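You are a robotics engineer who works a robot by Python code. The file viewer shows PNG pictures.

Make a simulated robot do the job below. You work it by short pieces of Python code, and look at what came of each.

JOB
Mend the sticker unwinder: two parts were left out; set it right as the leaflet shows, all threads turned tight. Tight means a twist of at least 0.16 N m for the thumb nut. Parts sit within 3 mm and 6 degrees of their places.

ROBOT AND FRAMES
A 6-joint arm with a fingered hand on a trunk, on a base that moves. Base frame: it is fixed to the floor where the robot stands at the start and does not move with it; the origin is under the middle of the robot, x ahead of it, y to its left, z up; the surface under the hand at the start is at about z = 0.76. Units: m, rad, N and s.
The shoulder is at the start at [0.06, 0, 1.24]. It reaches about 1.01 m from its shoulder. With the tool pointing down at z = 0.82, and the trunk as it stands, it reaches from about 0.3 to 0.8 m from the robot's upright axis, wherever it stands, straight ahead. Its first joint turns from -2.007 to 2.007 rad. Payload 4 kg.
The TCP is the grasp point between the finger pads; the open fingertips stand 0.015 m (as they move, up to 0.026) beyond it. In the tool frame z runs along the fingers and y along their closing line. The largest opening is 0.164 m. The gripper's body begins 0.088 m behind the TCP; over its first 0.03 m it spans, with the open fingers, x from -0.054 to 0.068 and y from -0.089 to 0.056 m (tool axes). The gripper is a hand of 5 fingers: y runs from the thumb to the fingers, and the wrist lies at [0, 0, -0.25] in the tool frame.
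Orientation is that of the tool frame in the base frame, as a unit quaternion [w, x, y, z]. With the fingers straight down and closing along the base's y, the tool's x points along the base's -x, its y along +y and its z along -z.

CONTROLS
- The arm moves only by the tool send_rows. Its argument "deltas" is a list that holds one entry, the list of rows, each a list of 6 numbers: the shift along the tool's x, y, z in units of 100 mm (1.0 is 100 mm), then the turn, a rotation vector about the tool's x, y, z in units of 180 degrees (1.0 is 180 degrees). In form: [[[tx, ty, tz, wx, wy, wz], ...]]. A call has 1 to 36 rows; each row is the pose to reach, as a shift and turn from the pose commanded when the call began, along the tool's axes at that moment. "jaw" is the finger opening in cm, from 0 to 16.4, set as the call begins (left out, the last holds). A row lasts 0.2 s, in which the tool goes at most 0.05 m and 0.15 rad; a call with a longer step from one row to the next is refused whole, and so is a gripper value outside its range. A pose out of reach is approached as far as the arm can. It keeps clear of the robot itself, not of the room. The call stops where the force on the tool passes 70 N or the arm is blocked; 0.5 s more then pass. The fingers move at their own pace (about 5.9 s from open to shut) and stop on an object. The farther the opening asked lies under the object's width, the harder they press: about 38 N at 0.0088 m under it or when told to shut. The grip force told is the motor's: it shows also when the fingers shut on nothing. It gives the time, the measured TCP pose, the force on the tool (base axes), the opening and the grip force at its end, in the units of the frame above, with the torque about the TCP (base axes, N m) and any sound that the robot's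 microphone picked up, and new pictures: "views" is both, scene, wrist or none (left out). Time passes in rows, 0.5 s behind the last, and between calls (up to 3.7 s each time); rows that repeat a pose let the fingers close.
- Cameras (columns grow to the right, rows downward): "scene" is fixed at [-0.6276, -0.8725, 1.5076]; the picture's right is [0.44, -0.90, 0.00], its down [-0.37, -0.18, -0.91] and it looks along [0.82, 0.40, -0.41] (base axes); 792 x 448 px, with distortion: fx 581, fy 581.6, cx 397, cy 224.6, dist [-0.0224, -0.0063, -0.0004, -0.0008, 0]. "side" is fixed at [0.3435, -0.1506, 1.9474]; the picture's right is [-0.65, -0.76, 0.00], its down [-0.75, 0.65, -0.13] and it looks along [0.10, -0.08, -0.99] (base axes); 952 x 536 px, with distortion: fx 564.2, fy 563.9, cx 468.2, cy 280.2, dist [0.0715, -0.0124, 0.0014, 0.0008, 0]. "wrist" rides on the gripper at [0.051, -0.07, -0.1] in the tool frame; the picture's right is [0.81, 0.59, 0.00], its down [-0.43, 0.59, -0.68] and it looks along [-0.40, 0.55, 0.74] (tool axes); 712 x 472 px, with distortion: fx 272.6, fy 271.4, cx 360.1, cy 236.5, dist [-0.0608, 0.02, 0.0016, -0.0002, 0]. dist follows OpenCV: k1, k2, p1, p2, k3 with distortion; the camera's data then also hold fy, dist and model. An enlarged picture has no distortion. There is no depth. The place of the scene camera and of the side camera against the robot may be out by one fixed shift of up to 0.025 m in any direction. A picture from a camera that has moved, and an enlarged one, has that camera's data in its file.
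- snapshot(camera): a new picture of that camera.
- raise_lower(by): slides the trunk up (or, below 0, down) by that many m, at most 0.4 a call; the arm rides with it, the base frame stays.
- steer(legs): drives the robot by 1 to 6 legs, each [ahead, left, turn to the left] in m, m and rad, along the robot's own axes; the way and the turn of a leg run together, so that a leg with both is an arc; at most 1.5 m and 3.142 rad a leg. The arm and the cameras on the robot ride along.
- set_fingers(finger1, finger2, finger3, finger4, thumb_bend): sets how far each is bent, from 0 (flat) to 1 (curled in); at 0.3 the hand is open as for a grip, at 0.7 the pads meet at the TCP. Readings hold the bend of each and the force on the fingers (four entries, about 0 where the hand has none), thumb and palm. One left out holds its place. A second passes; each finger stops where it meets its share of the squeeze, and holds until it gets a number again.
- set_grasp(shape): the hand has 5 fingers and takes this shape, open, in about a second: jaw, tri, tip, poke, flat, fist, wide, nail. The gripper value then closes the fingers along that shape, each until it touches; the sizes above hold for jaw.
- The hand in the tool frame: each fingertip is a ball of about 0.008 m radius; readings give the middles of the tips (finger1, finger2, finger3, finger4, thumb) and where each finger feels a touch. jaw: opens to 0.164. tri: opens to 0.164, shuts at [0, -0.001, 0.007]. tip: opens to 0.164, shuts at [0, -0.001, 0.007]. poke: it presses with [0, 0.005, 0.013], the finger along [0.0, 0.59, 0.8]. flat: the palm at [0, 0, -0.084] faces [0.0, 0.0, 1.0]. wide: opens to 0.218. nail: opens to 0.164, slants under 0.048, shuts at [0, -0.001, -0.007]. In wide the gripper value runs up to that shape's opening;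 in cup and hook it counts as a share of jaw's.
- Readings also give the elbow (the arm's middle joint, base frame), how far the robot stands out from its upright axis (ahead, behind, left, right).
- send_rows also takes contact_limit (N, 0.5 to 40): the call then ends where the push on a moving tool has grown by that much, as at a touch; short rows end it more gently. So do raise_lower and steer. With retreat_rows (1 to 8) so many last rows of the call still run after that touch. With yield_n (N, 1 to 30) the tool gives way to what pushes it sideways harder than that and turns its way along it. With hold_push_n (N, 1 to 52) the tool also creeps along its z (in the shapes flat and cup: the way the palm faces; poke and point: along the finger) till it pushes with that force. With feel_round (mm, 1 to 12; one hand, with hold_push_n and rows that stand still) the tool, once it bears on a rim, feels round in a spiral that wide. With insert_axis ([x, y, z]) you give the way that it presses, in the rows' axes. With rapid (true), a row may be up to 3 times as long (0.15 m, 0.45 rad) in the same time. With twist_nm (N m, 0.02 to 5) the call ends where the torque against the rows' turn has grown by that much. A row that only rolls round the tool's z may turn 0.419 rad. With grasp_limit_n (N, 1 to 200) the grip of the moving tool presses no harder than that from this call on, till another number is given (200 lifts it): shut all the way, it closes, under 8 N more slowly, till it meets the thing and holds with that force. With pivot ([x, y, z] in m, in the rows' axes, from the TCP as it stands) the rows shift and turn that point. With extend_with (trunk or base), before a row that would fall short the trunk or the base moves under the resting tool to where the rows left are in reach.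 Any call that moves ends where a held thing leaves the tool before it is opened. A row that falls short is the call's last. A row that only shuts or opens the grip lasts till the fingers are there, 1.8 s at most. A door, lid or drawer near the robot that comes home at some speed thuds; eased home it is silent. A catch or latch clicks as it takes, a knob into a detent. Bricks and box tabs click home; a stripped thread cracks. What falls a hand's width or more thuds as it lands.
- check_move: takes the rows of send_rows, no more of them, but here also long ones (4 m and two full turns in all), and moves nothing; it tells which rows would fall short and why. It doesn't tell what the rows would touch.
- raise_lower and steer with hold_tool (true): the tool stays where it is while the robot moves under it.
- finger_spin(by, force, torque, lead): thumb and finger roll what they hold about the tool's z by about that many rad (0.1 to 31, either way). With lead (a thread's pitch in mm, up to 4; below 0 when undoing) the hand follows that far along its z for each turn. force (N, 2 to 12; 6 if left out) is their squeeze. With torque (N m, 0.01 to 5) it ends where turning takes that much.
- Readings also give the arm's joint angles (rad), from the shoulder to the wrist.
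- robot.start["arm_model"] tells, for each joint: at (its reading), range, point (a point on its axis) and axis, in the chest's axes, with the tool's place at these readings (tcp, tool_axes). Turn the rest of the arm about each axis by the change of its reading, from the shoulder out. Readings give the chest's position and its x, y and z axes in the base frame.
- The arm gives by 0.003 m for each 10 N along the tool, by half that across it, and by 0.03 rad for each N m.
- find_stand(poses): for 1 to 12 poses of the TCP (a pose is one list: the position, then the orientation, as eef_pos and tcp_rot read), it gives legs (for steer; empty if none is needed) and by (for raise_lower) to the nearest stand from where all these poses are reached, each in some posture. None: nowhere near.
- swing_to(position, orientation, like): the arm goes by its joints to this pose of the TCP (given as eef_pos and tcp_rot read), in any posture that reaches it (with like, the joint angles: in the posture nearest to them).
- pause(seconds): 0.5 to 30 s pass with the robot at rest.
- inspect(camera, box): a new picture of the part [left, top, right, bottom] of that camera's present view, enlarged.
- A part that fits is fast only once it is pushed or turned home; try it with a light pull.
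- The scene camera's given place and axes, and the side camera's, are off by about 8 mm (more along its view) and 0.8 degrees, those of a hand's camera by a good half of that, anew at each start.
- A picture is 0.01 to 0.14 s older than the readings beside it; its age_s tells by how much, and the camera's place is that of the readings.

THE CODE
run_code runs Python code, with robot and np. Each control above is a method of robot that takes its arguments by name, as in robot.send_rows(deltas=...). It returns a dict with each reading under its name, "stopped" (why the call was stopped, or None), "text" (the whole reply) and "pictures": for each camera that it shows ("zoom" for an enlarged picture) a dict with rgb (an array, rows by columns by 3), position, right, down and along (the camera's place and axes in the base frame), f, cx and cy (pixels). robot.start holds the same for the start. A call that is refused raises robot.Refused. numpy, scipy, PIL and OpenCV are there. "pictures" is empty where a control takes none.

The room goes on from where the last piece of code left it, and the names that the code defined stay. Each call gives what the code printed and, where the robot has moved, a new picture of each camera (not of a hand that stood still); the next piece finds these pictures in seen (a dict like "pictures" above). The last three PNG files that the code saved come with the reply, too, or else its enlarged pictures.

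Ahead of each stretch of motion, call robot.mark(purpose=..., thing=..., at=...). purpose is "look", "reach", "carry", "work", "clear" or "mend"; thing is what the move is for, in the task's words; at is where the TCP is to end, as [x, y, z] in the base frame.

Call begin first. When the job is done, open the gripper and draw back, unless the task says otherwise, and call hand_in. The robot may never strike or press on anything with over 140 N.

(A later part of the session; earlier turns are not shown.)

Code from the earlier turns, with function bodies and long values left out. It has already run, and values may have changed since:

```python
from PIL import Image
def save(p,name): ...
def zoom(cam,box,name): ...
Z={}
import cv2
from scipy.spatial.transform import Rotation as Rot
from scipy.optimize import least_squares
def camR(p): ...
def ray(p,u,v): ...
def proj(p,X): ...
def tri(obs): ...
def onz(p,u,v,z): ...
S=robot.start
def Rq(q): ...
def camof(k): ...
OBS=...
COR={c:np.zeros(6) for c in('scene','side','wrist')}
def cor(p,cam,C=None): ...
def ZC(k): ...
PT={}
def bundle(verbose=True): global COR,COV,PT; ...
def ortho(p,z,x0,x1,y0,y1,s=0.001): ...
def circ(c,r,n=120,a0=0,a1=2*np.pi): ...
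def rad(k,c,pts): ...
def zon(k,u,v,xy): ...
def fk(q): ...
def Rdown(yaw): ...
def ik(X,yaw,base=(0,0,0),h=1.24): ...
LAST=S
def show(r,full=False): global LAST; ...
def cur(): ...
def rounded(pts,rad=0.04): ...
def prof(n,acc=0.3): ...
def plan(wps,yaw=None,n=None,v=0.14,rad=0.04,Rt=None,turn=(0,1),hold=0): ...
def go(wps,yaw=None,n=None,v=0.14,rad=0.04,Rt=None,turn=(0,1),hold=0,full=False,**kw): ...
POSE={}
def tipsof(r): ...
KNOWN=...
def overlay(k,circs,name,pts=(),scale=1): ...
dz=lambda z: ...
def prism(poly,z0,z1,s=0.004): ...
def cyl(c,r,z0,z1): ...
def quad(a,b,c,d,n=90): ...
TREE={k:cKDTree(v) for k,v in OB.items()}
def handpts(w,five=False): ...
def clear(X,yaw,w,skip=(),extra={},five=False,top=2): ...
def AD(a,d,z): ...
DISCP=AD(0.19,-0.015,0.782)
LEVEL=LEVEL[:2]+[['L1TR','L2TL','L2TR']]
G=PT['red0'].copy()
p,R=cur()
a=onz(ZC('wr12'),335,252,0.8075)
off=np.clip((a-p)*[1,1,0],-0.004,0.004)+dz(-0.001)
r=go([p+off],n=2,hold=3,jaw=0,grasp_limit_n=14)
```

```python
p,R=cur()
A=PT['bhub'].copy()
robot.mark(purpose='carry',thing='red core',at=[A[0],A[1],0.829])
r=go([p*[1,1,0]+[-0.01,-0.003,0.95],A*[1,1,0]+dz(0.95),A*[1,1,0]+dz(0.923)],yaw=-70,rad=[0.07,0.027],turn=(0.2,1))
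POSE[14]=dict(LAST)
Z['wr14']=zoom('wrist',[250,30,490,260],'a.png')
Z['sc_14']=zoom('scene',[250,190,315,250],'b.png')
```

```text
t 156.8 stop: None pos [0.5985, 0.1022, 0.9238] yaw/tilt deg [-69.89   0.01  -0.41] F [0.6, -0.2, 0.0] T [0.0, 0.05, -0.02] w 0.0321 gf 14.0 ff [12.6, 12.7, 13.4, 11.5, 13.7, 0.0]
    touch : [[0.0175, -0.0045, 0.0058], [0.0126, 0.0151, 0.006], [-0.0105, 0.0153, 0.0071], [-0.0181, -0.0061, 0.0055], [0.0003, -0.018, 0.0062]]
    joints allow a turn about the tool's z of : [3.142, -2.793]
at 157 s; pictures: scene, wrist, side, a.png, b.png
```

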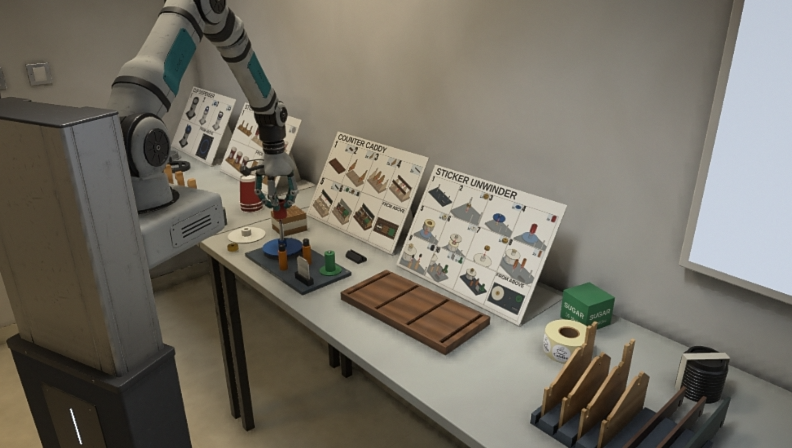

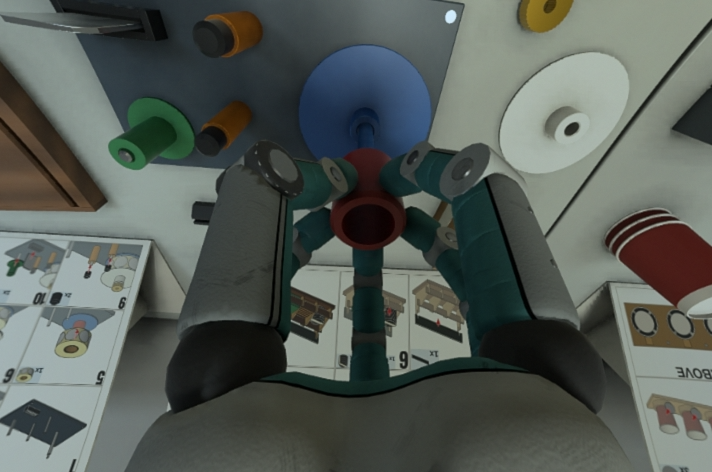

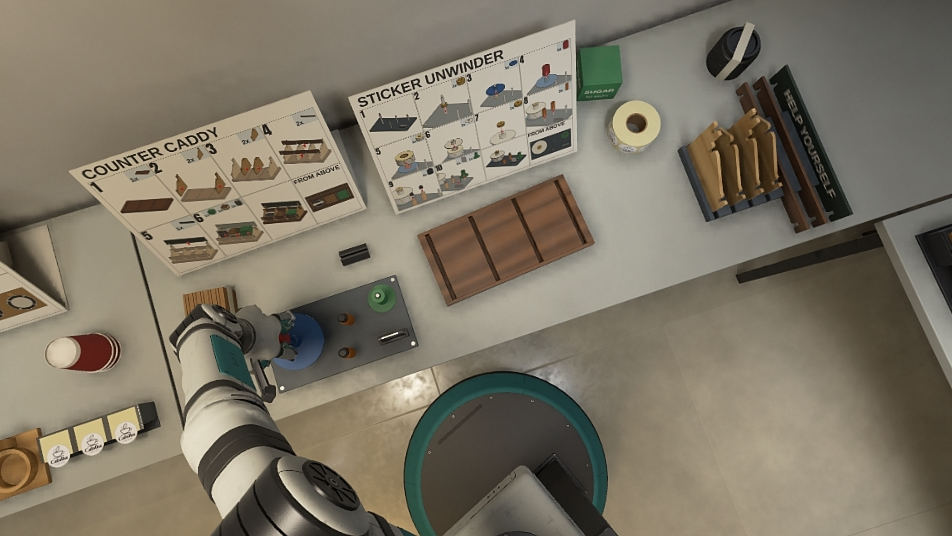

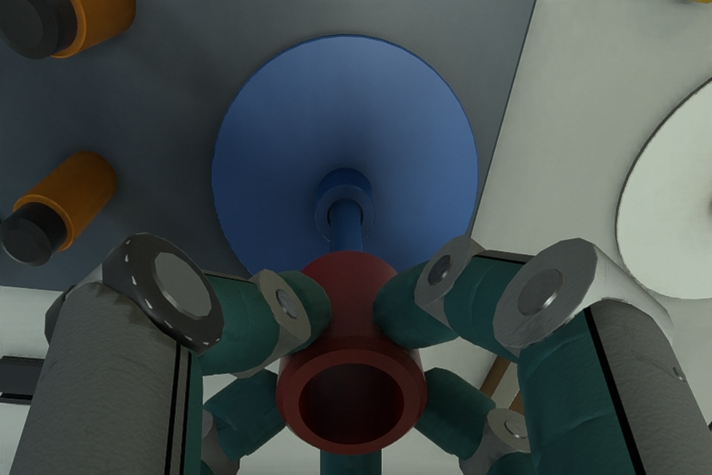

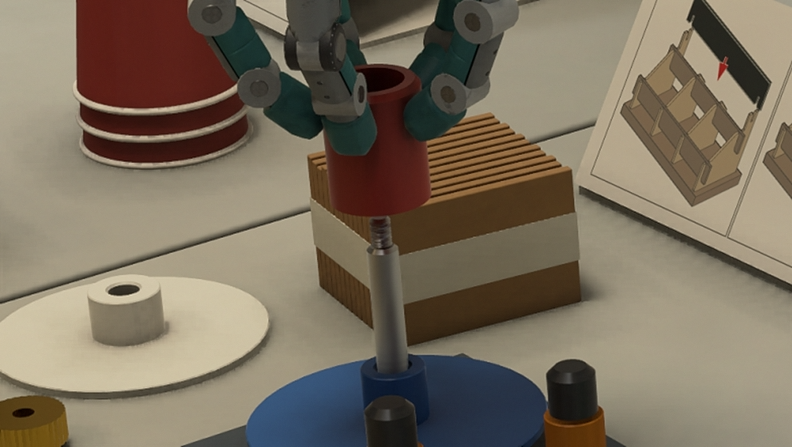

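```python
Z['wr14b']=zoom('wrist',[90,0,290,180],'a.png')
Z['wr14c']=zoom('wrist',[420,0,650,170],'b.png')
Z['wr14d']=zoom('wrist',[310,95,425,255],'c.png')
```

```text
at 157 s; pictures: a.png, b.png, c.png
```

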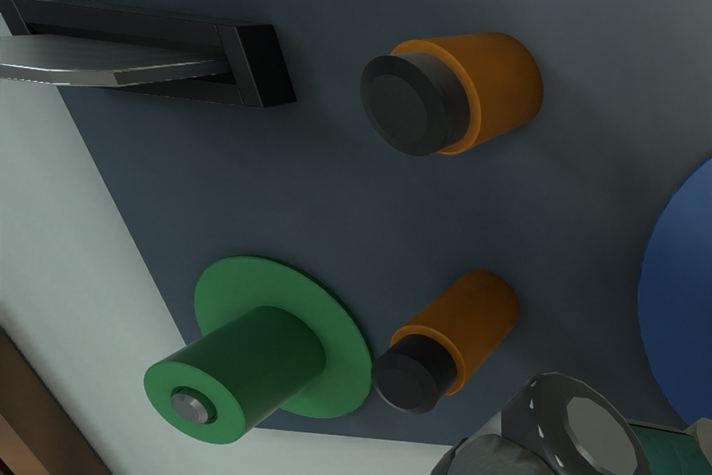

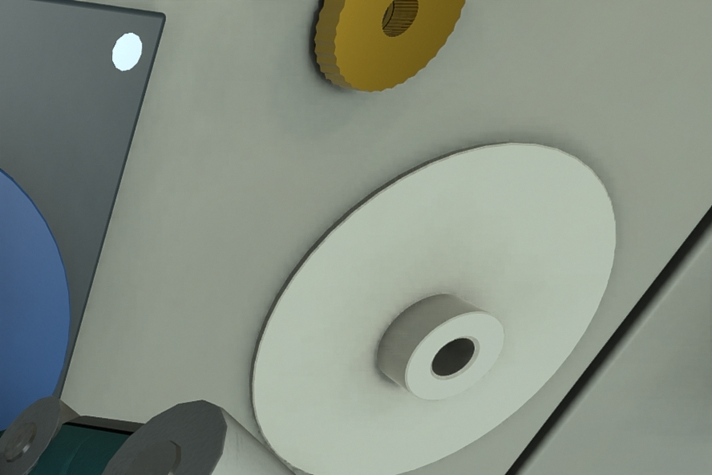

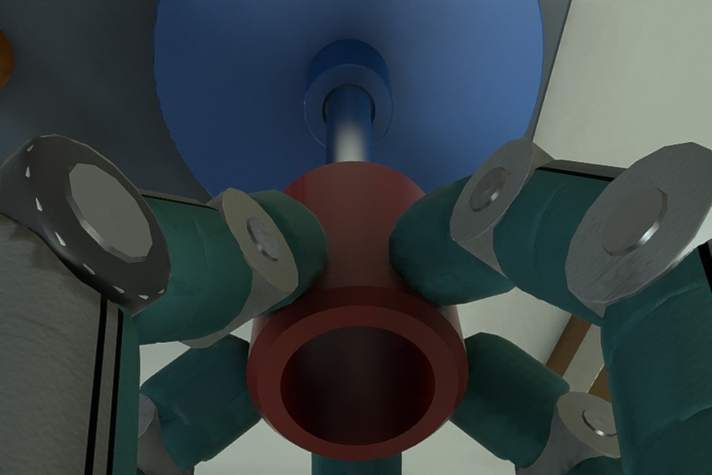

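```python
import re
POSE[0]=S
OBS['cap1']+=[('wr14b',399,109)];OBS['cap2']+=[('wr14b',400,383)];OBS['gpin']+=[('wr14b',185.5,408.5)]
OBS['sNL']+=[('wr14c',127,51)]
OBS['nutT']=[('wr14c',400,14),('wr6',417.5,310),('si_13',650,441),('sc_10',116,334.5),('sc_14',23,412)]
OBS['discT']=[('wr14c',454.5,356.5),('si_13',341,245),('sc_14',124,289.5),('wr11',350,246.5)]
OBS['bhub']+=[('wr14d',349,109)]
OBS['red0']+=[('wr12',335,252)]
OBS['hub0']+=[('wr7',355,234),('wr4b',385,320.5)]
AXIS=[('wr9',348.5,247),('wr13',350,253.5),('wr14d',358,386)]   # centres of parts held by five fingers lie on the tool's axis
PN={}
def gid(k): return int(re.match(r'wr(\d+)',k).group(1))
def corp(k,C,N):
    p=cor(Z[k],camof(k),C)
    if camof(k)=='wrist' and N is not None and gid(k) in N:
        n=N[gid(k)];t=np.array(POSE[gid(k)]['eef_pos']);Rn=Rot.from_rotvec(n[3:])
        p['position']=t+n[:3]+Rn.apply(p['position']-t)
        for a in('right','down','along'): p[a]=Rn.apply(p[a])
    return p
def ZC(k): return corp(k,COR,PN)
def truepose(i):
    n=PN.get(i,np.zeros(6));return np.array(POSE[i]['eef_pos'])+n[:3],Rot.from_rotvec(n[3:])*Rq(POSE[i]['tcp_rot'])
def bundle(verbose=True,names_show=()):
    global COR,PT,PN
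    names=[n for n in OBS if len(OBS[n])>1]
    gs=sorted({gid(k) for n in names for k,_,_ in OBS[n] if camof(k)=='wrist'})
    X0=[PT[n] if n in PT else tri([(ZC(k),u,v) for k,u,v in OBS[n]])[0] for n in names]
    m=21+6*len(gs)
    def unpack(x):
        C={'scene':x[3:9].copy(),'side':x[9:15].copy(),'wrist':x[15:21].copy()}
        C['scene'][:3]+=x[:3];C['side'][:3]+=x[:3]
        return C,dict(zip(gs,x[21:m].reshape(-1,6))),dict(zip(names,x[m:].reshape(-1,3)))
    def res(x,lab=None):
        C,N,P=unpack(x);r=list(x[:3]/0.015)
        for i,(sp,sr) in zip((3,9,15),((0.006,0.009),(0.006,0.009),(0.003,0.005))):
            r+=list(x[i:i+3]/sp)+list(x[i+3:i+6]/sr)
        for g in gs: r+=list(N[g][:3]/SIGP.get(g,0.0008))+list(N[g][3:]/0.002)
        cache={}
        def e(k,u,v,X,s,n,noise=True):
            if (k,noise) not in cache: cache[k,noise]=corp(k,C,N if noise else None)
            p=cache[k,noise];d=np.dot(X-p['position'],p['along'])
            ee=(proj(p,X)[0]-[u,v])*d/p['f']
            if lab is not None: lab.append((n,k,ee*1000))
            return list(ee/(s or np.hypot(0.0002,0.8*d/p['f'])))
        for n in names:
            for k,u,v in OBS[n]: r+=e(k,u,v,P[n],None,n)
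        for k,u,v,X,s in KNOWN: r+=e(k,u,v,X,s,'known',False)
        for k,u,v in AXIS:
            o,d=ray(corp(k,C,None),u,v);t=np.array(POSE[gid(k)]['eef_pos']);zz=Rq(POSE[gid(k)]['tcp_rot']).apply([0,0,1]);nn=np.cross(d,zz);ee=np.dot(o-t,nn)/np.linalg.norm(nn)
            r.append(ee/0.0004)
            if lab is not None: lab.append(('axis',k,np.array([ee*1000])))
        for g in LEVEL:
            z=np.array([P[n][2] for n in g]); r+=list((z-z.mean())/0.0003)
        r+=list((P['stud'][:2]-P['nut0'][:2])/0.0002)
        return np.array(r)
    s=least_squares(res,np.r_[np.zeros(3),COR['scene'],COR['side'],COR['wrist'],np.ravel([PN.get(g,np.zeros(6)) for g in gs]),np.ravel(X0)],max_nfev=6)
    COR,N,PT=unpack(s.x);PN.update(N);sd=np.sqrt(np.diag(np.linalg.inv(s.jac.T@s.jac)))
    lab=[];res(s.x,lab)
    print('cost',round(s.cost,1),'dof',len(s.fun)-len(s.x),'wrist',COR['wrist'],'sd',sd[15:21])
    for i,n in enumerate(names):
        if n in names_show: print(n,PT[n],sd[m+3*i:m+3+3*i])
    if verbose:
        for g in gs: print(g,PN[g]*1000)
        for l in lab:
            if np.abs(l[2]).max()>0.6 and l[0]!='known' or l[0]=='axis': print('  res',l)
SIGP={}
import time;t0=time.time()
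bundle(True,('stud','nut0','bhub','hub0','red0','nutT','discT','roll0','sNL'));print(time.time()-t0)
p,R=truepose(14);print(p,np.degrees((R*Rdown(0).inv()).as_euler('zyx')))
def circ3(c,R,r,n=90,a0=0,a1=2*np.pi):
    a=np.linspace(a0,a1,n);return c+R.apply(np.c_[r*np.cos(a),r*np.sin(a),np.zeros(n)])
def overlay2(k,curves,name,scale=1.5,gain=1.0):
    p=ZC(k);im=np.clip(p['rgb']*float(gain),0,255).astype(np.uint8)
    im=cv2.resize(im,None,fx=scale,fy=scale,interpolation=cv2.INTER_CUBIC)
    for c in curves:
        for u,v in (proj(p,c)+0.5)*scale-0.5:
            if 0<=u<im.shape[1]-1 and 0<=v<im.shape[0]-1: cv2.circle(im,(int(round(u)),int(round(v))),1,(0,255,255),-1)
    Image.fromarray(im).save(name)
cv=[circ3(p+R.apply([0,0,-0.0035]),R,0.013,50),circ3(p+R.apply([0,0,0.044]),R,0.0188,50),circ(PT['bhub'],0.01245,40),circ(PT['bhub']*[1,1,0]+dz(0.785),0.0575)]
overlay2('wr14d',cv,'a.png',gain=1.6);overlay2('sc_14',cv,'b.png')
```

```text
cost 53.9 dof 140 wrist [-0.004   0.0042 -0.0019  0.0037 -0.0007  0.0018] sd [0.0003 0.0005 0.0007 0.002  0.0021 0.002 ]
nut0 [0.5971 0.101  0.8754] [0.0004 0.0004 0.0006]
sNL [0.5433 0.183  0.7715] [0.0004 0.0004 0.0008]
red0 [0.743  0.0632 0.8069] [0.0006 0.0006 0.0008]
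roll0 [ 0.4809 -0.7359  0.8067] [0.002  0.0019 0.0012]
stud [0.5971 0.1009 0.8712] [0.0004 0.0004 0.0006]
hub0 [0.597  0.1007 0.8326] [0.0004 0.0004 0.0007]
bhub [0.5971 0.101  0.8082] [0.0005 0.0004 0.0008]
nutT [0.5555 0.2524 0.775 ] [0.0005 0.0005 0.0008]
discT [0.6553 0.2832 0.7822] [0.0006 0.0007 0.0009]
0 [0.1262 0.2462 0.1766 0.1433 0.3661 0.3732]
1 [ 0.3599  0.3626 -1.0818 -0.0167 -1.5827  0.07  ]
2 [ 0.3279  0.2876  0.2392  0.008  -0.01    0.0011]
4 [ 0.4876 -0.5471 -0.0344 -0.8335 -0.2301 -0.8564]
5 [-0.6916  0.2002 -0.1128  0.0541  0.0101 -0.3136]
6 [-0.4897 -0.2044 -0.1458 -0.1791  0.3789  0.0702]
7 [ 0.3984  0.0081  0.1896  0.0323  0.1592 -0.0026]
8 [-0.4991  0.6659  0.8131 -0.2564 -0.9241  0.24  ]
11 [ 0.2931 -0.7105 -0.4441 -0.0022  0.0041 -0.008 ]
12 [-0.0555  0.5327  0.3841 -0.001  -0.0083  0.0113]
14 [-0.3752  0.1313  0.2991  0.4199  1.2724  0.4857]
  res ('cap1', 'si_unw', array([ 0.6328, -0.3349]))
  res ('cap2', 'si_unw', array([0.829 , 0.2235]))
  res ('cap2', 'wr14b', array([0.0692, 0.7232]))
  res ('L1TR', 'sc_leaf', array([1.0581, 0.3167]))
  res ('L2TL', 'sc_leaf', array([ 1.2165, -0.4814]))
  res ('L2TL', 'si_leaf', array([-0.221 ,  0.6396]))
  res ('L2TR', 'sc_leaf', array([ 0.639 , -0.7401]))
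  res ('low', 'si_right', array([ 0.3195, -0.8444]))
  res ('axis', 'wr9', array([1.6634]))
  res ('axis', 'wr13', array([-0.4688]))
  res ('axis', 'wr14d', array([-0.9849]))
2.2653918266296387
[0.5981 0.1023 0.9241] [-69.8618   0.0818  -0.3889]
at 157 s; pictures: a.png, b.png
```

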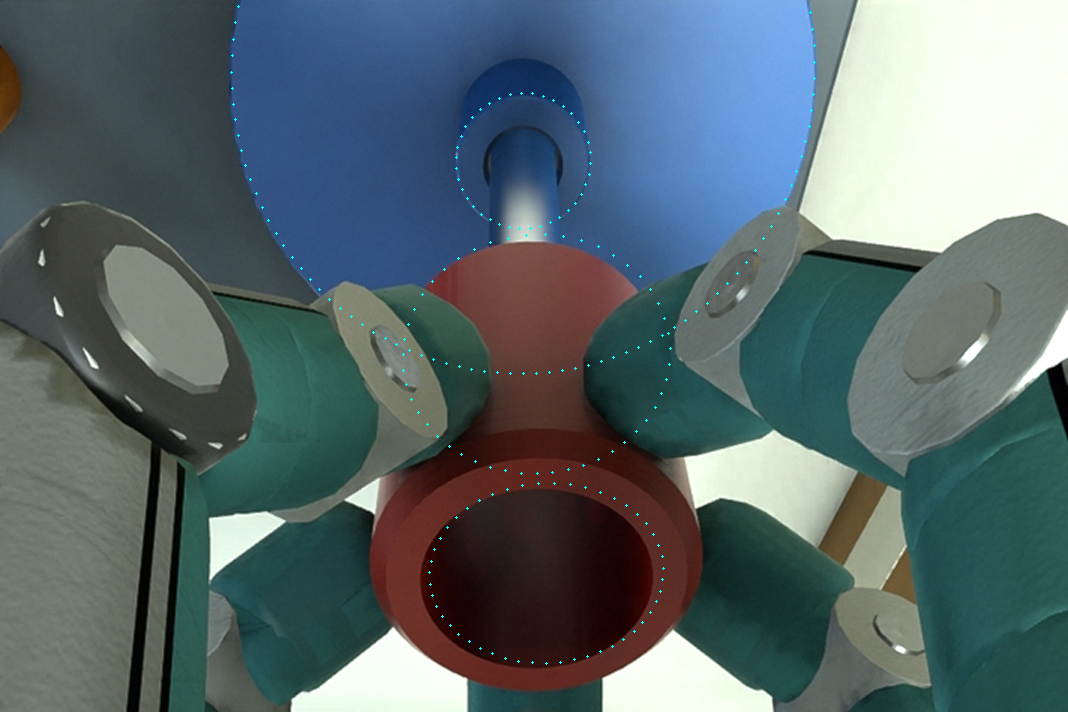

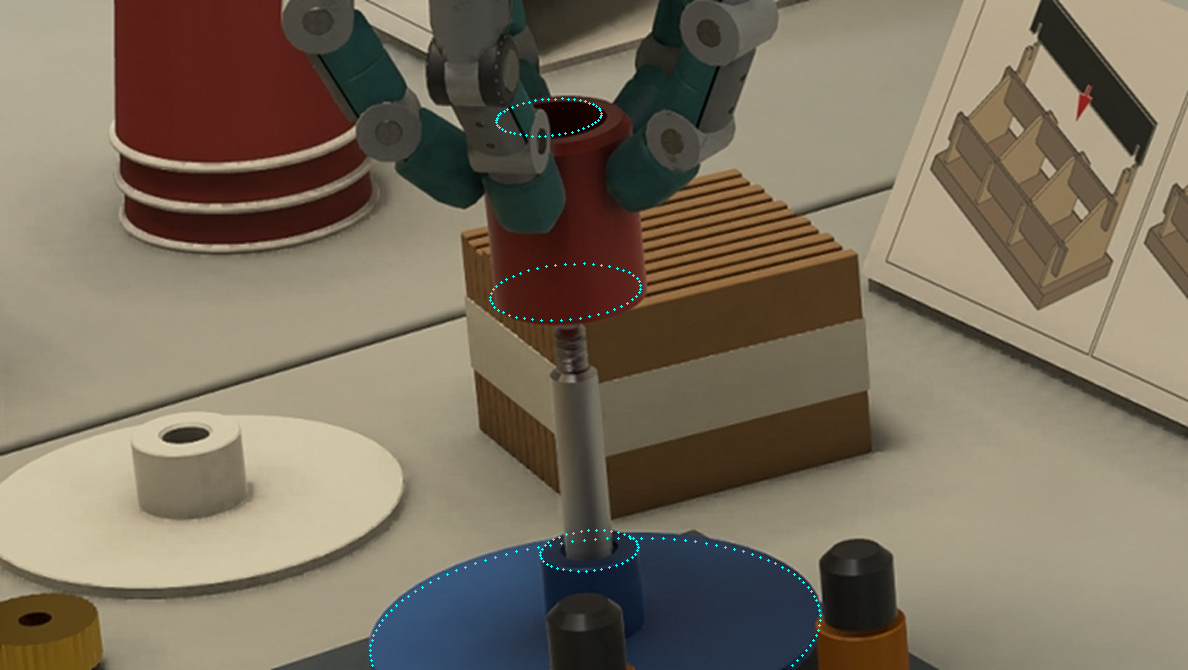

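```python
L=[]
for k in Z:
    if camof(k)=='wrist':
        i=gid(k);R_=Rq(POSE[i]['tcp_rot']);t=np.array(POSE[i]['eef_pos'])
        L.append((k,R_.inv().apply(Z[k]['position']-t),R_.inv()*Rot.from_matrix(camR(Z[k]).T)))
for k,a,b in L: print(k,a,end='; ')
CT=np.median([a for k,a,b in L],0);CR=Rot.concatenate([b for k,a,b in L]).mean();print('\n',CT,CR.as_matrix().T)
def tcp_of(p):
    R_=Rot.from_matrix(camR(p).T)*CR.inv();return np.array(p['position'])-R_.apply(CT),R_
def regpose(k):
    t,R_=tcp_of(Z[k]);q=R_.as_quat();POSE.setdefault(gid(k),{});POSE[gid(k)]=dict(POSE[gid(k)],eef_pos=list(t),tcp_rot=[q[3],q[0],q[1],q[2]])
for k,_,_ in L: regpose(k)
bundle(True,('stud','nut0','bhub','hub0','red0','nutT','discT','roll0','sNL'))
def dist_curve(p,curve,uv):
    c=proj(p,curve);out=[]
    for q in np.atleast_2d(uv):
        i=np.argmin(np.linalg.norm(c[:-1]-q,axis=1));t=c[i+1]-c[i-1 if i else -2];n=np.array([t[1],-t[0]])/np.linalg.norm(t)
        out.append(np.dot(q-c[i],n)*np.dot(curve[i]-p['position'],p['along'])/p['f'])
    return out
def dist_sil(p,c,ax,r,uv):
    out=[]
    for u,v in uv:
        o,d=ray(p,u,v);n=np.cross(d,ax);out.append(abs(np.dot(o-c,n))/np.linalg.norm(n)-r)
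    return out
p,R=truepose(14);pw,ps=ZC('wr14d'),ZC('sc_14');pw0,ps0=ZC('wr12'),ZC('sc_10b')
def f(x):
    c=x[:3];Rr=Rot.from_rotvec([x[3],x[4],0]);ax=Rr.apply([0,0,1]);ri,ro,h=x[5:8];r=[]
    top=circ3(c,Rr,ri,720);bot=circ3(c-h*ax,Rr,ro,720)
    r+=dist_curve(pw,top,[(280.5,386),(435,386),(357,326),(358,444)])
    r+=dist_curve(pw,bot,[(352,161.5),(290,187),(421,190)])
    r+=dist_sil(pw,c,ax,ro,[(253,322),(458,312)])
    r+=dist_curve(ps,top,[(405,77),(372,66),(374,91.5)])
    r+=dist_curve(ps,bot,[(380,216)])
    r+=dist_sil(ps,c,ax,ro,[(326,160),(329,195),(428,150),(431,188)])
    I=Rot.identity();c0=PT['red0']
    r+=dist_curve(ps0,circ3(c0-dz(h),I,ro,720),[(630,246)])+dist_sil(ps0,c0,dz(1),ro,[(565,115),(573,225),(681,110),(687,220)])
    r+=dist_curve(pw0,circ3(c0-dz(h),I,ro,720),[(332,26)])
    return np.array(r)*1000
s=least_squares(f,np.r_[p+dz(0.0035),0,0,0.013,0.0188,0.0475]);x=s.x
print(x,s.fun.round(2));ax=Rot.from_rotvec([x[3],x[4],0]).apply([0,0,1]);print('tcp',p,'top',x[:3],'bottom',x[:3]-x[7]*ax,'tilt deg',np.degrees(x[3:5]),'hub',PT['bhub'])
Z['wr14e']=zoom('wrist',[270,140,470,300],'a.png')
```

```text
wr0 [ 0.0505 -0.0699 -0.1004]; wr1 [ 0.051  -0.0699 -0.1016]; wr1b [ 0.051  -0.0699 -0.1016]; wr1c [ 0.051  -0.0699 -0.1016]; wr1d [ 0.051  -0.0699 -0.1016]; wr2 [ 0.051 -0.069 -0.1  ]; wr3 [ 0.0501 -0.0686 -0.0989]; wr4 [ 0.0501 -0.0705 -0.101 ]; wr4b [ 0.0501 -0.0705 -0.101 ]; wr5 [ 0.0498 -0.0698 -0.0995]; wr5b [ 0.0498 -0.0698 -0.0995]; wr6 [ 0.0493 -0.0693 -0.0983]; wr7 [ 0.0499 -0.0686 -0.1004]; wr8 [ 0.0501 -0.0713 -0.0988]; wr8b [ 0.0501 -0.0713 -0.0988]; wr9 [ 0.0521 -0.0683 -0.1   ]; wr11 [ 0.0497 -0.0686 -0.1006]; wr12 [ 0.0501 -0.0689 -0.1   ]; wr13 [ 0.0503 -0.0699 -0.0995]; wr14 [ 0.0503 -0.0704 -0.1009]; wr14b [ 0.0503 -0.0704 -0.1009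]; wr14c [ 0.0503 -0.0704 -0.1009]; wr14d [ 0.0503 -0.0704 -0.1009]; 
 [ 0.0503 -0.0699 -0.1004] [[ 0.8087  0.5882 -0.0011]
 [-0.4337  0.595  -0.6767]
 [-0.3974  0.5477  0.7363]]
cost 42.1 dof 140 wrist [-0.0036  0.0042 -0.0018  0.004  -0.0006  0.0012] sd [0.0003 0.0005 0.0007 0.002  0.0021 0.002 ]
nut0 [0.5969 0.1012 0.8754] [0.0004 0.0004 0.0006]
sNL [0.543  0.1831 0.7715] [0.0004 0.0004 0.0008]
red0 [0.7428 0.0634 0.8069] [0.0006 0.0006 0.0008]
roll0 [ 0.4812 -0.7354  0.8067] [0.002  0.0019 0.0012]
stud [0.5969 0.1011 0.8711] [0.0004 0.0004 0.0006]
hub0 [0.5968 0.1008 0.8326] [0.0004 0.0004 0.0007]
bhub [0.5969 0.1012 0.8082] [0.0004 0.0004 0.0008]
nutT [0.5552 0.2525 0.7751] [0.0005 0.0005 0.0008]
discT [0.6549 0.2834 0.7823] [0.0006 0.0007 0.0009]
0 [0.2036 0.234  0.2019 0.1592 0.2992 0.3639]
1 [ 0.171   0.144  -1.1135  0.0104 -1.4744  0.0709]
2 [ 0.1933  0.0593  0.1469  0.0008 -0.0048  0.0009]
4 [ 0.5842 -0.1992  0.0343 -0.6631 -0.2383 -0.7714]
5 [-0.5787  0.1313 -0.0973  0.0446  0.0038 -0.26  ]
6 [-0.4026 -0.2084 -0.1371 -0.1777  0.3044  0.0592]
7 [ 0.583  -0.0307  0.2186  0.0537  0.217  -0.0001]
8 [-0.3018  0.6679  0.7988 -0.2113 -0.7384  0.2587]
11 [ 0.3495 -0.7344 -0.4439  0.0016  0.0032 -0.004 ]
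12 [ 0.0522  0.5518  0.436  -0.0042 -0.0077  0.0102]
14 [-0.6247 -0.05    0.2872  0.3755  1.4081  0.5194]
  res ('cap1', 'si_unw', array([ 0.6188, -0.3305]))
  res ('cap2', 'si_unw', array([0.8142, 0.2139]))
  res ('cap2', 'wr14b', array([0.0646, 0.7159]))
  res ('L1TR', 'sc_leaf', array([1.0502, 0.3125]))
  res ('L2TL', 'sc_leaf', array([ 1.2109, -0.4765]))
  res ('L2TL', 'si_leaf', array([-0.2204,  0.6365]))
  res ('L2TR', 'sc_leaf', array([ 0.6382, -0.7375]))
  res ('low', 'si_right', array([ 0.319 , -0.8432]))
  res ('axis', 'wr9', array([-0.2933]))
  res ('axis', 'wr13', array([-0.0838]))
  res ('axis', 'wr14d', array([-0.0138]))
[ 0.5989  0.1012  0.9269  0.0007 -0.0093  0.013   0.0189  0.0478] [ 0.04 -0.11  0.1   0.09  0.05  0.03  0.37  0.03 -0.05  0.01 -0.18 -0.04 -0.29  0.18  0.37  0.16  0.01 -0.05 -0.03 -0.34  0.21  0.2   0.44]
tcp [0.5974 0.1017 0.9245] top [0.5989 0.1012 0.9269] bottom [0.5993 0.1013 0.8791] tilt deg [ 0.0375 -0.5341] hub [0.5969 0.1012 0.8082]
at 157 s; pictures: a.png
```

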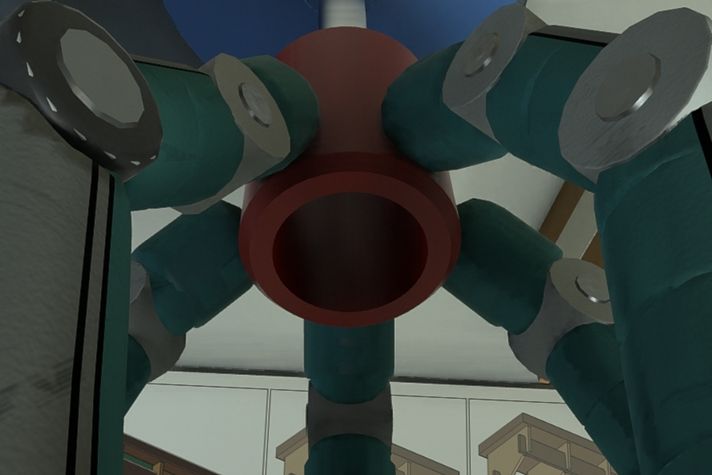

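```python
p,R=cur()
r=go([p+[-0.0021,-0.0002,-0.02],p+[-0.0021,-0.0002,-0.0665]],n=7,rad=0.02)
POSE[15]=dict(LAST)
Z['wr15']=zoom('wrist',[230,20,500,260],'a.png')
Z['sc_15']=zoom('scene',[258,214,312,260],'b.png')
Z['wr15b']=zoom('wrist',[270,140,470,300],'c.png')
```

```text
t 158.7 stop: None pos [0.5966, 0.1011, 0.8581] yaw/tilt deg [-69.89   0.01  -0.41] F [0.1, -0.7, 0.0] T [-0.02, -0.01, 0.02] w 0.032 gf 14.0 ff [12.8, 12.7, 13.6, 11.5, 13.6, 0.0]
    touch : [[0.0169, -0.005, 0.0061], [0.0125, 0.0151, 0.0061], [-0.0109, 0.0161, 0.0072], [-0.0179, -0.0071, 0.006], [0.0001, -0.0181, 0.0058]]
    joints allow a turn about the tool's z of : [3.142, -2.793]
at 159 s; pictures: scene, wrist, side, a.png, b.png, c.png
```

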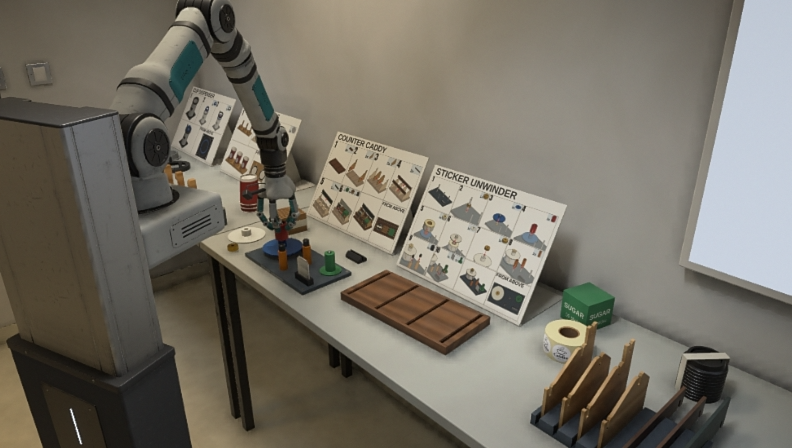

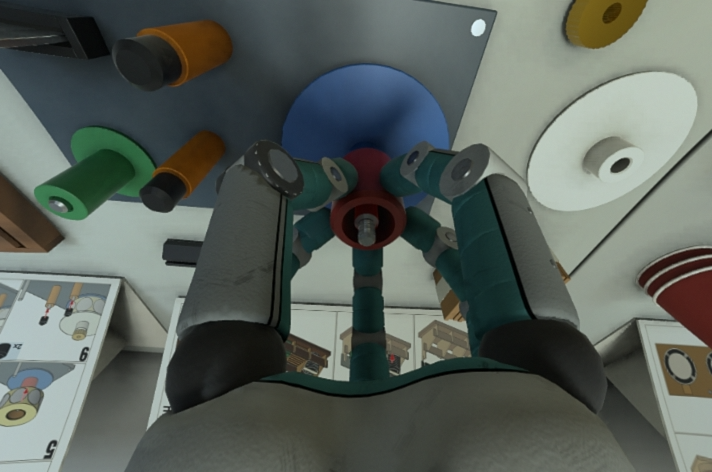

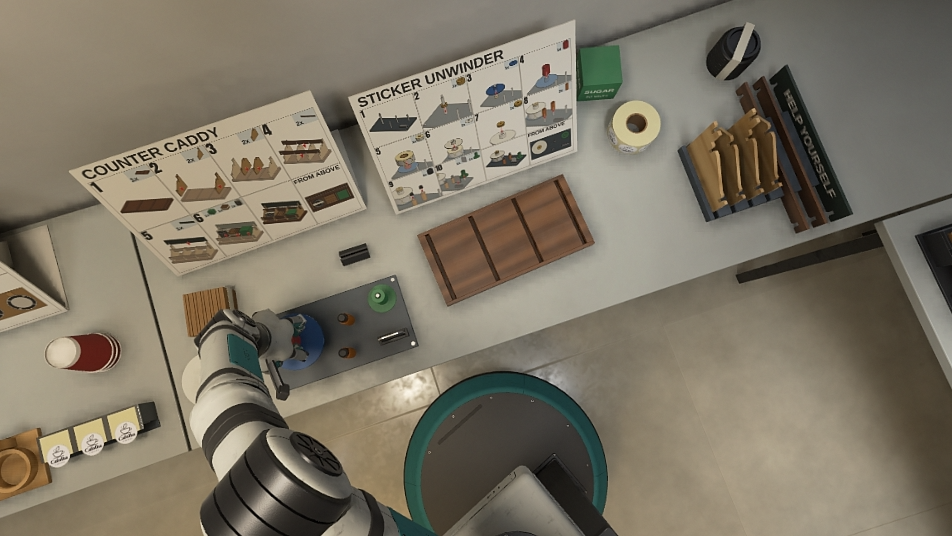

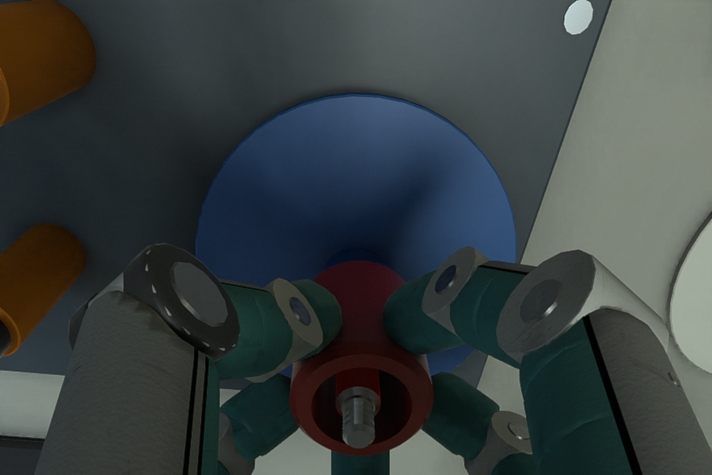

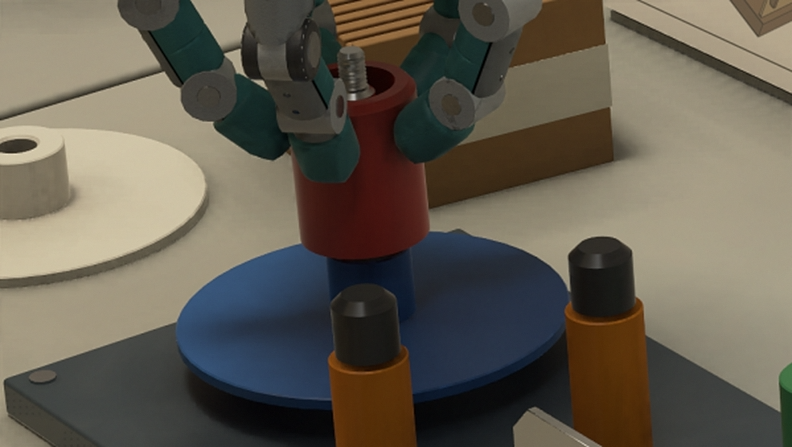

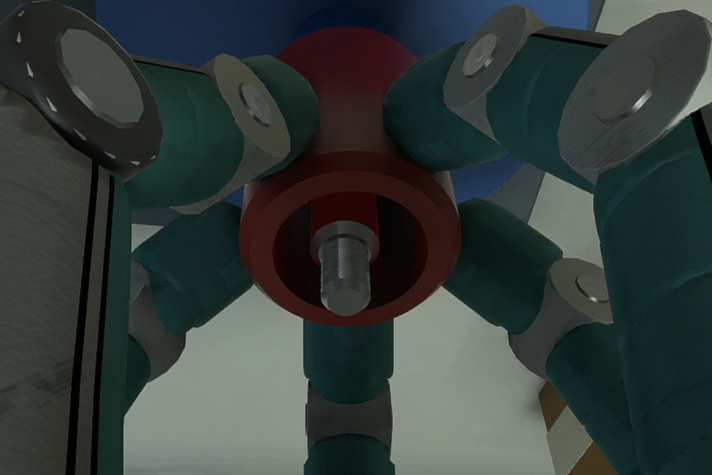

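```python
p,R=cur()
r=go([p+[0,-0.0008,-0.002],p+[0,-0.0008,-0.031]],n=9,rad=0.002,contact_limit=5)
POSE[16]=dict(LAST)
Z['sc_16']=zoom('scene',[258,214,312,260],'b.png')
Z['wr16']=zoom('wrist',[270,140,470,300],'c.png')
```

```text
t 161.1 stop: stopped in row 9: the force on the tool changed by as much as was asked; the commanded pose now lies on the row's line, as far along as the tool got pos [0.5953, 0.1019, 0.8308] yaw/tilt deg [-69.89   0.1   -0.35] F [-0.2, 0.4, 1.0] T [0.01, -0.01, 0.0] w 0.032 gf 14.4 ff [13.4, 12.6, 13.6, 11.4, 13.6, 0.1]
    touch : [[0.0166, -0.0049, 0.0061], [0.0113, 0.0149, 0.0066], [-0.011, 0.0152, 0.0072], [-0.0177, -0.0063, 0.0062], [-0.0004, -0.0182, 0.0057]]
    joints allow a turn about the tool's z of : [3.142, -2.793]
    stopped in row 9 : the force on the tool changed by as much as was asked; the commanded pose now lies on the row's line, as far along as the tool got
at 161 s; pictures: scene, wrist, side, b.png, c.png
```

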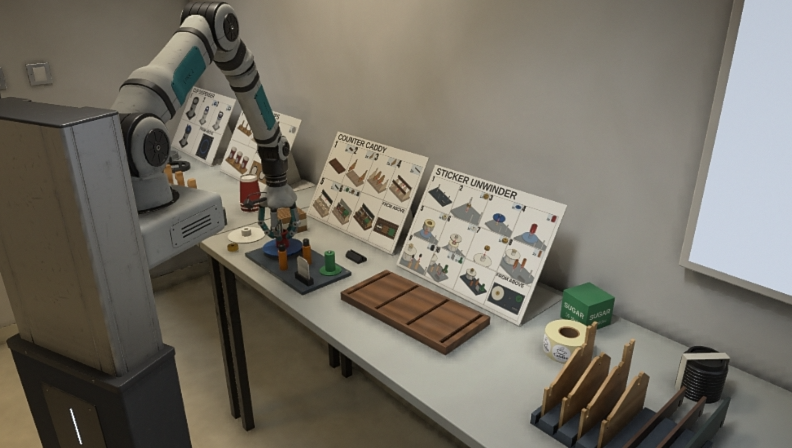

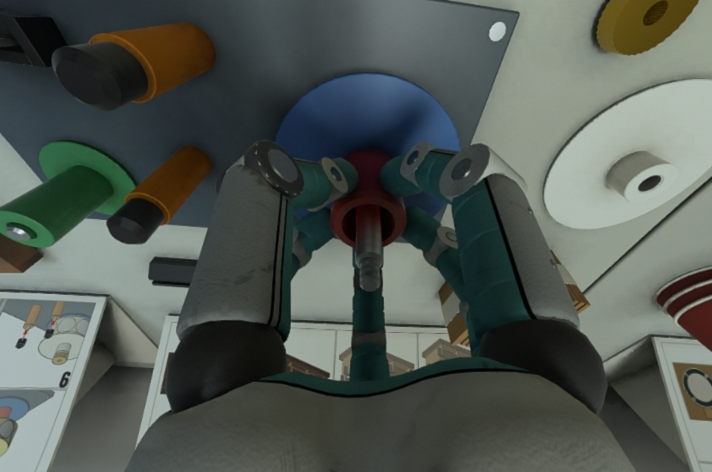

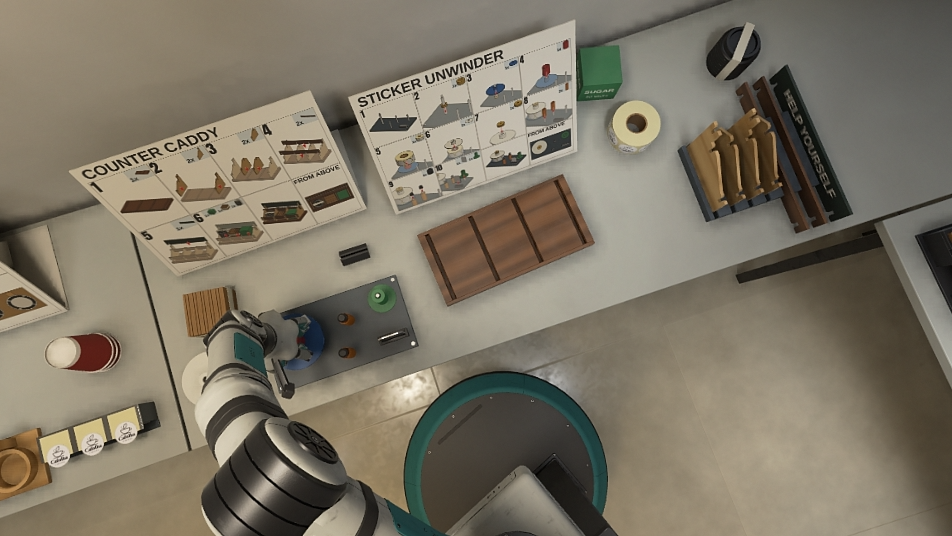

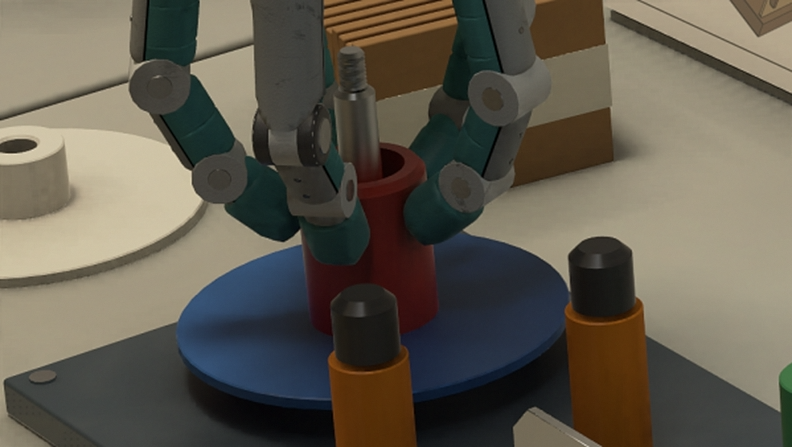

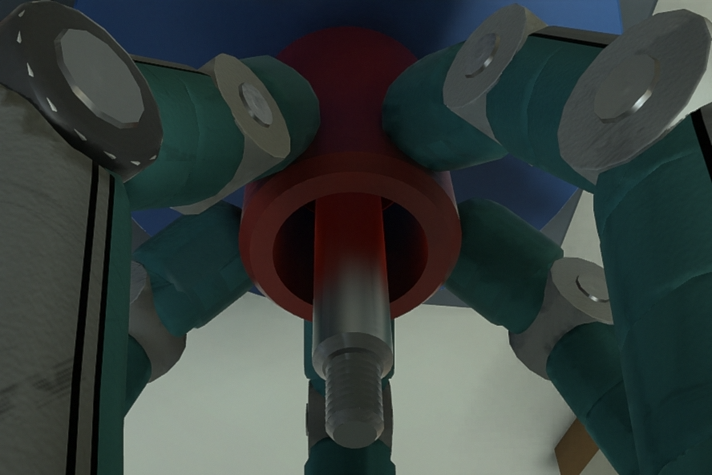

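```python
OBS['stud']+=[('wr15b',345.5,301),('wr16',354.5,436)]
OBS['sNL']+=[('wr15',579,17)]
for k in('wr15b','wr16'): regpose(k)
bundle(False,('stud','roll0'))
TREE.pop('red')
ROLL=PT['roll0'].copy()
def pathclear(p0,wps,yaw0,yaw1,w,rad,turn=(0,1),five=True,skip=()):
    P,s=rounded([p0]+list(wps),rad);out=[]
    for f in np.linspace(0,1,50):
        X=np.array([np.interp(f*s[-1],s,P[:,k]) for k in range(3)]);g=np.clip((f-turn[0])/(turn[1]-turn[0]),0,1)
        out.append(clear(X,yaw0+(yaw1-yaw0)*g,w,skip=skip,five=five,top=1)[0]+(round(f,2),))
    return sorted(out)[:4]
p0=np.array([0.626,-0.09,0.92])
print(pathclear(p0,[[0.45,-0.56,0.96],ROLL*[1,1,0]+dz(0.96),ROLL*[1,1,0]+dz(0.84)],-70,-104,0.118,[0.15,0.05],(0,0.7)))
print(pathclear(ROLL*[1,1,0]+dz(0.84),[ROLL*[1,1,0]+dz(0.797)],-104,-104,0.118,0.01))
for b in [(0.03,-0.16,0),(0.04,-0.15,0)]:
    print([ik(X,-1.815,b) for X in (ROLL*[1,1,0]+dz(0.797),ROLL*[1,1,0]+dz(0.96))])
```

```text
cost 44.5 dof 146 wrist [-0.0036  0.0042 -0.0022  0.0041 -0.0005  0.0007] sd [0.0003 0.0005 0.0006 0.002  0.0021 0.002 ]
roll0 [ 0.4812 -0.7357  0.8068] [0.0019 0.0019 0.0012]
stud [0.5969 0.101  0.8711] [0.0003 0.0003 0.0006]
[(32, 'sugar', np.float64(1.0)), (36, 'sugar', np.float64(0.98)), (43, 'sugar', np.float64(0.96)), (50, 'wood', np.float64(0.94))]
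[(27, 'sugar', np.float64(0.98)), (27, 'sugar', np.float64(1.0)), (28, 'sugar', np.float64(0.63)), (28, 'sugar', np.float64(0.65))]
[(array([ 0.97,  1.39,  0.  ,  0.85, -0.  ,  0.9 , -0.73]), 0.0), (array([ 0.97,  1.06,  0.  ,  1.04, -0.  ,  1.04, -0.73]), 0.0)]
[(array([ 0.99,  1.4 ,  0.  ,  0.83, -0.  ,  0.91, -0.75]), 0.0), (array([ 0.99,  1.07,  0.  ,  1.02, -0.  ,  1.05, -0.75]), 0.0)]
at 161 s; pictures: none, as the robot has not moved
```

```python
p,R=cur()
robot.mark(purpose='clear',thing='red core',at=[p[0],p[1],0.925])
rows=[[0.0]*6]*2+plan([p*[1,1,0]+dz(0.925)],yaw=-70)
r=robot.send_rows(deltas=[rows],jaw=7.5);show(r)
robot.mark(purpose='reach',thing='sticker roll',at=[ROLL[0],ROLL[1],0.797])
r=robot.steer(legs=[[0.03,-0.16,0.0]]);show(r);print(r['robot x, y, heading'],r['chest position'],r['chest axes'])
POSE[17]=dict(LAST)
Z['si_17']=zoom('side',[235,255,420,400],'a.png')
Z['wr17']=robot.snapshot(camera='wrist')['pictures']['wrist']
overlay('wr17',[],'b.png',[PT[k] for k in('sNL','sFL','sNR','sFR','gpin','cap1','cap2','stud','tFL','tNL')],1.5)
overlay('si_17',[],'a.png',tipsof(LAST))
```

```text
t 164.3 stop: None pos [0.5963, 0.1005, 0.9249] yaw/tilt deg [-70.37   0.19   0.13] F [-0.3, 0.5, 0.1] T [0.01, -0.01, 0.01] w 0.0758 gf 0.0 ff [0.1, 0.0, 0.0, 0.1, 0.1, 0.1]
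    joints allow a turn about the tool's z of : [3.142, -2.793]
t 166.2 stop: None pos [0.6248, -0.0666, 0.9224] yaw/tilt deg [-70.62   0.19   0.13] F [-0.1, 0.3, -0.2] T [-0.01, 0.02, -0.02] w 0.0758 gf 0.1 ff [0.1, 0.1, 0.1, 0.0, 0.1, 0.0]
[0.0272, -0.1628, -0.002] [0.0309, -0.1621, 1.2399] [[1.0, -0.0023, -0.0019], [0.0023, 1.0, -0.0008], [0.0019, 0.0008, 1.0]]
at 166 s; pictures: scene, wrist, side, b.png, a.png
```

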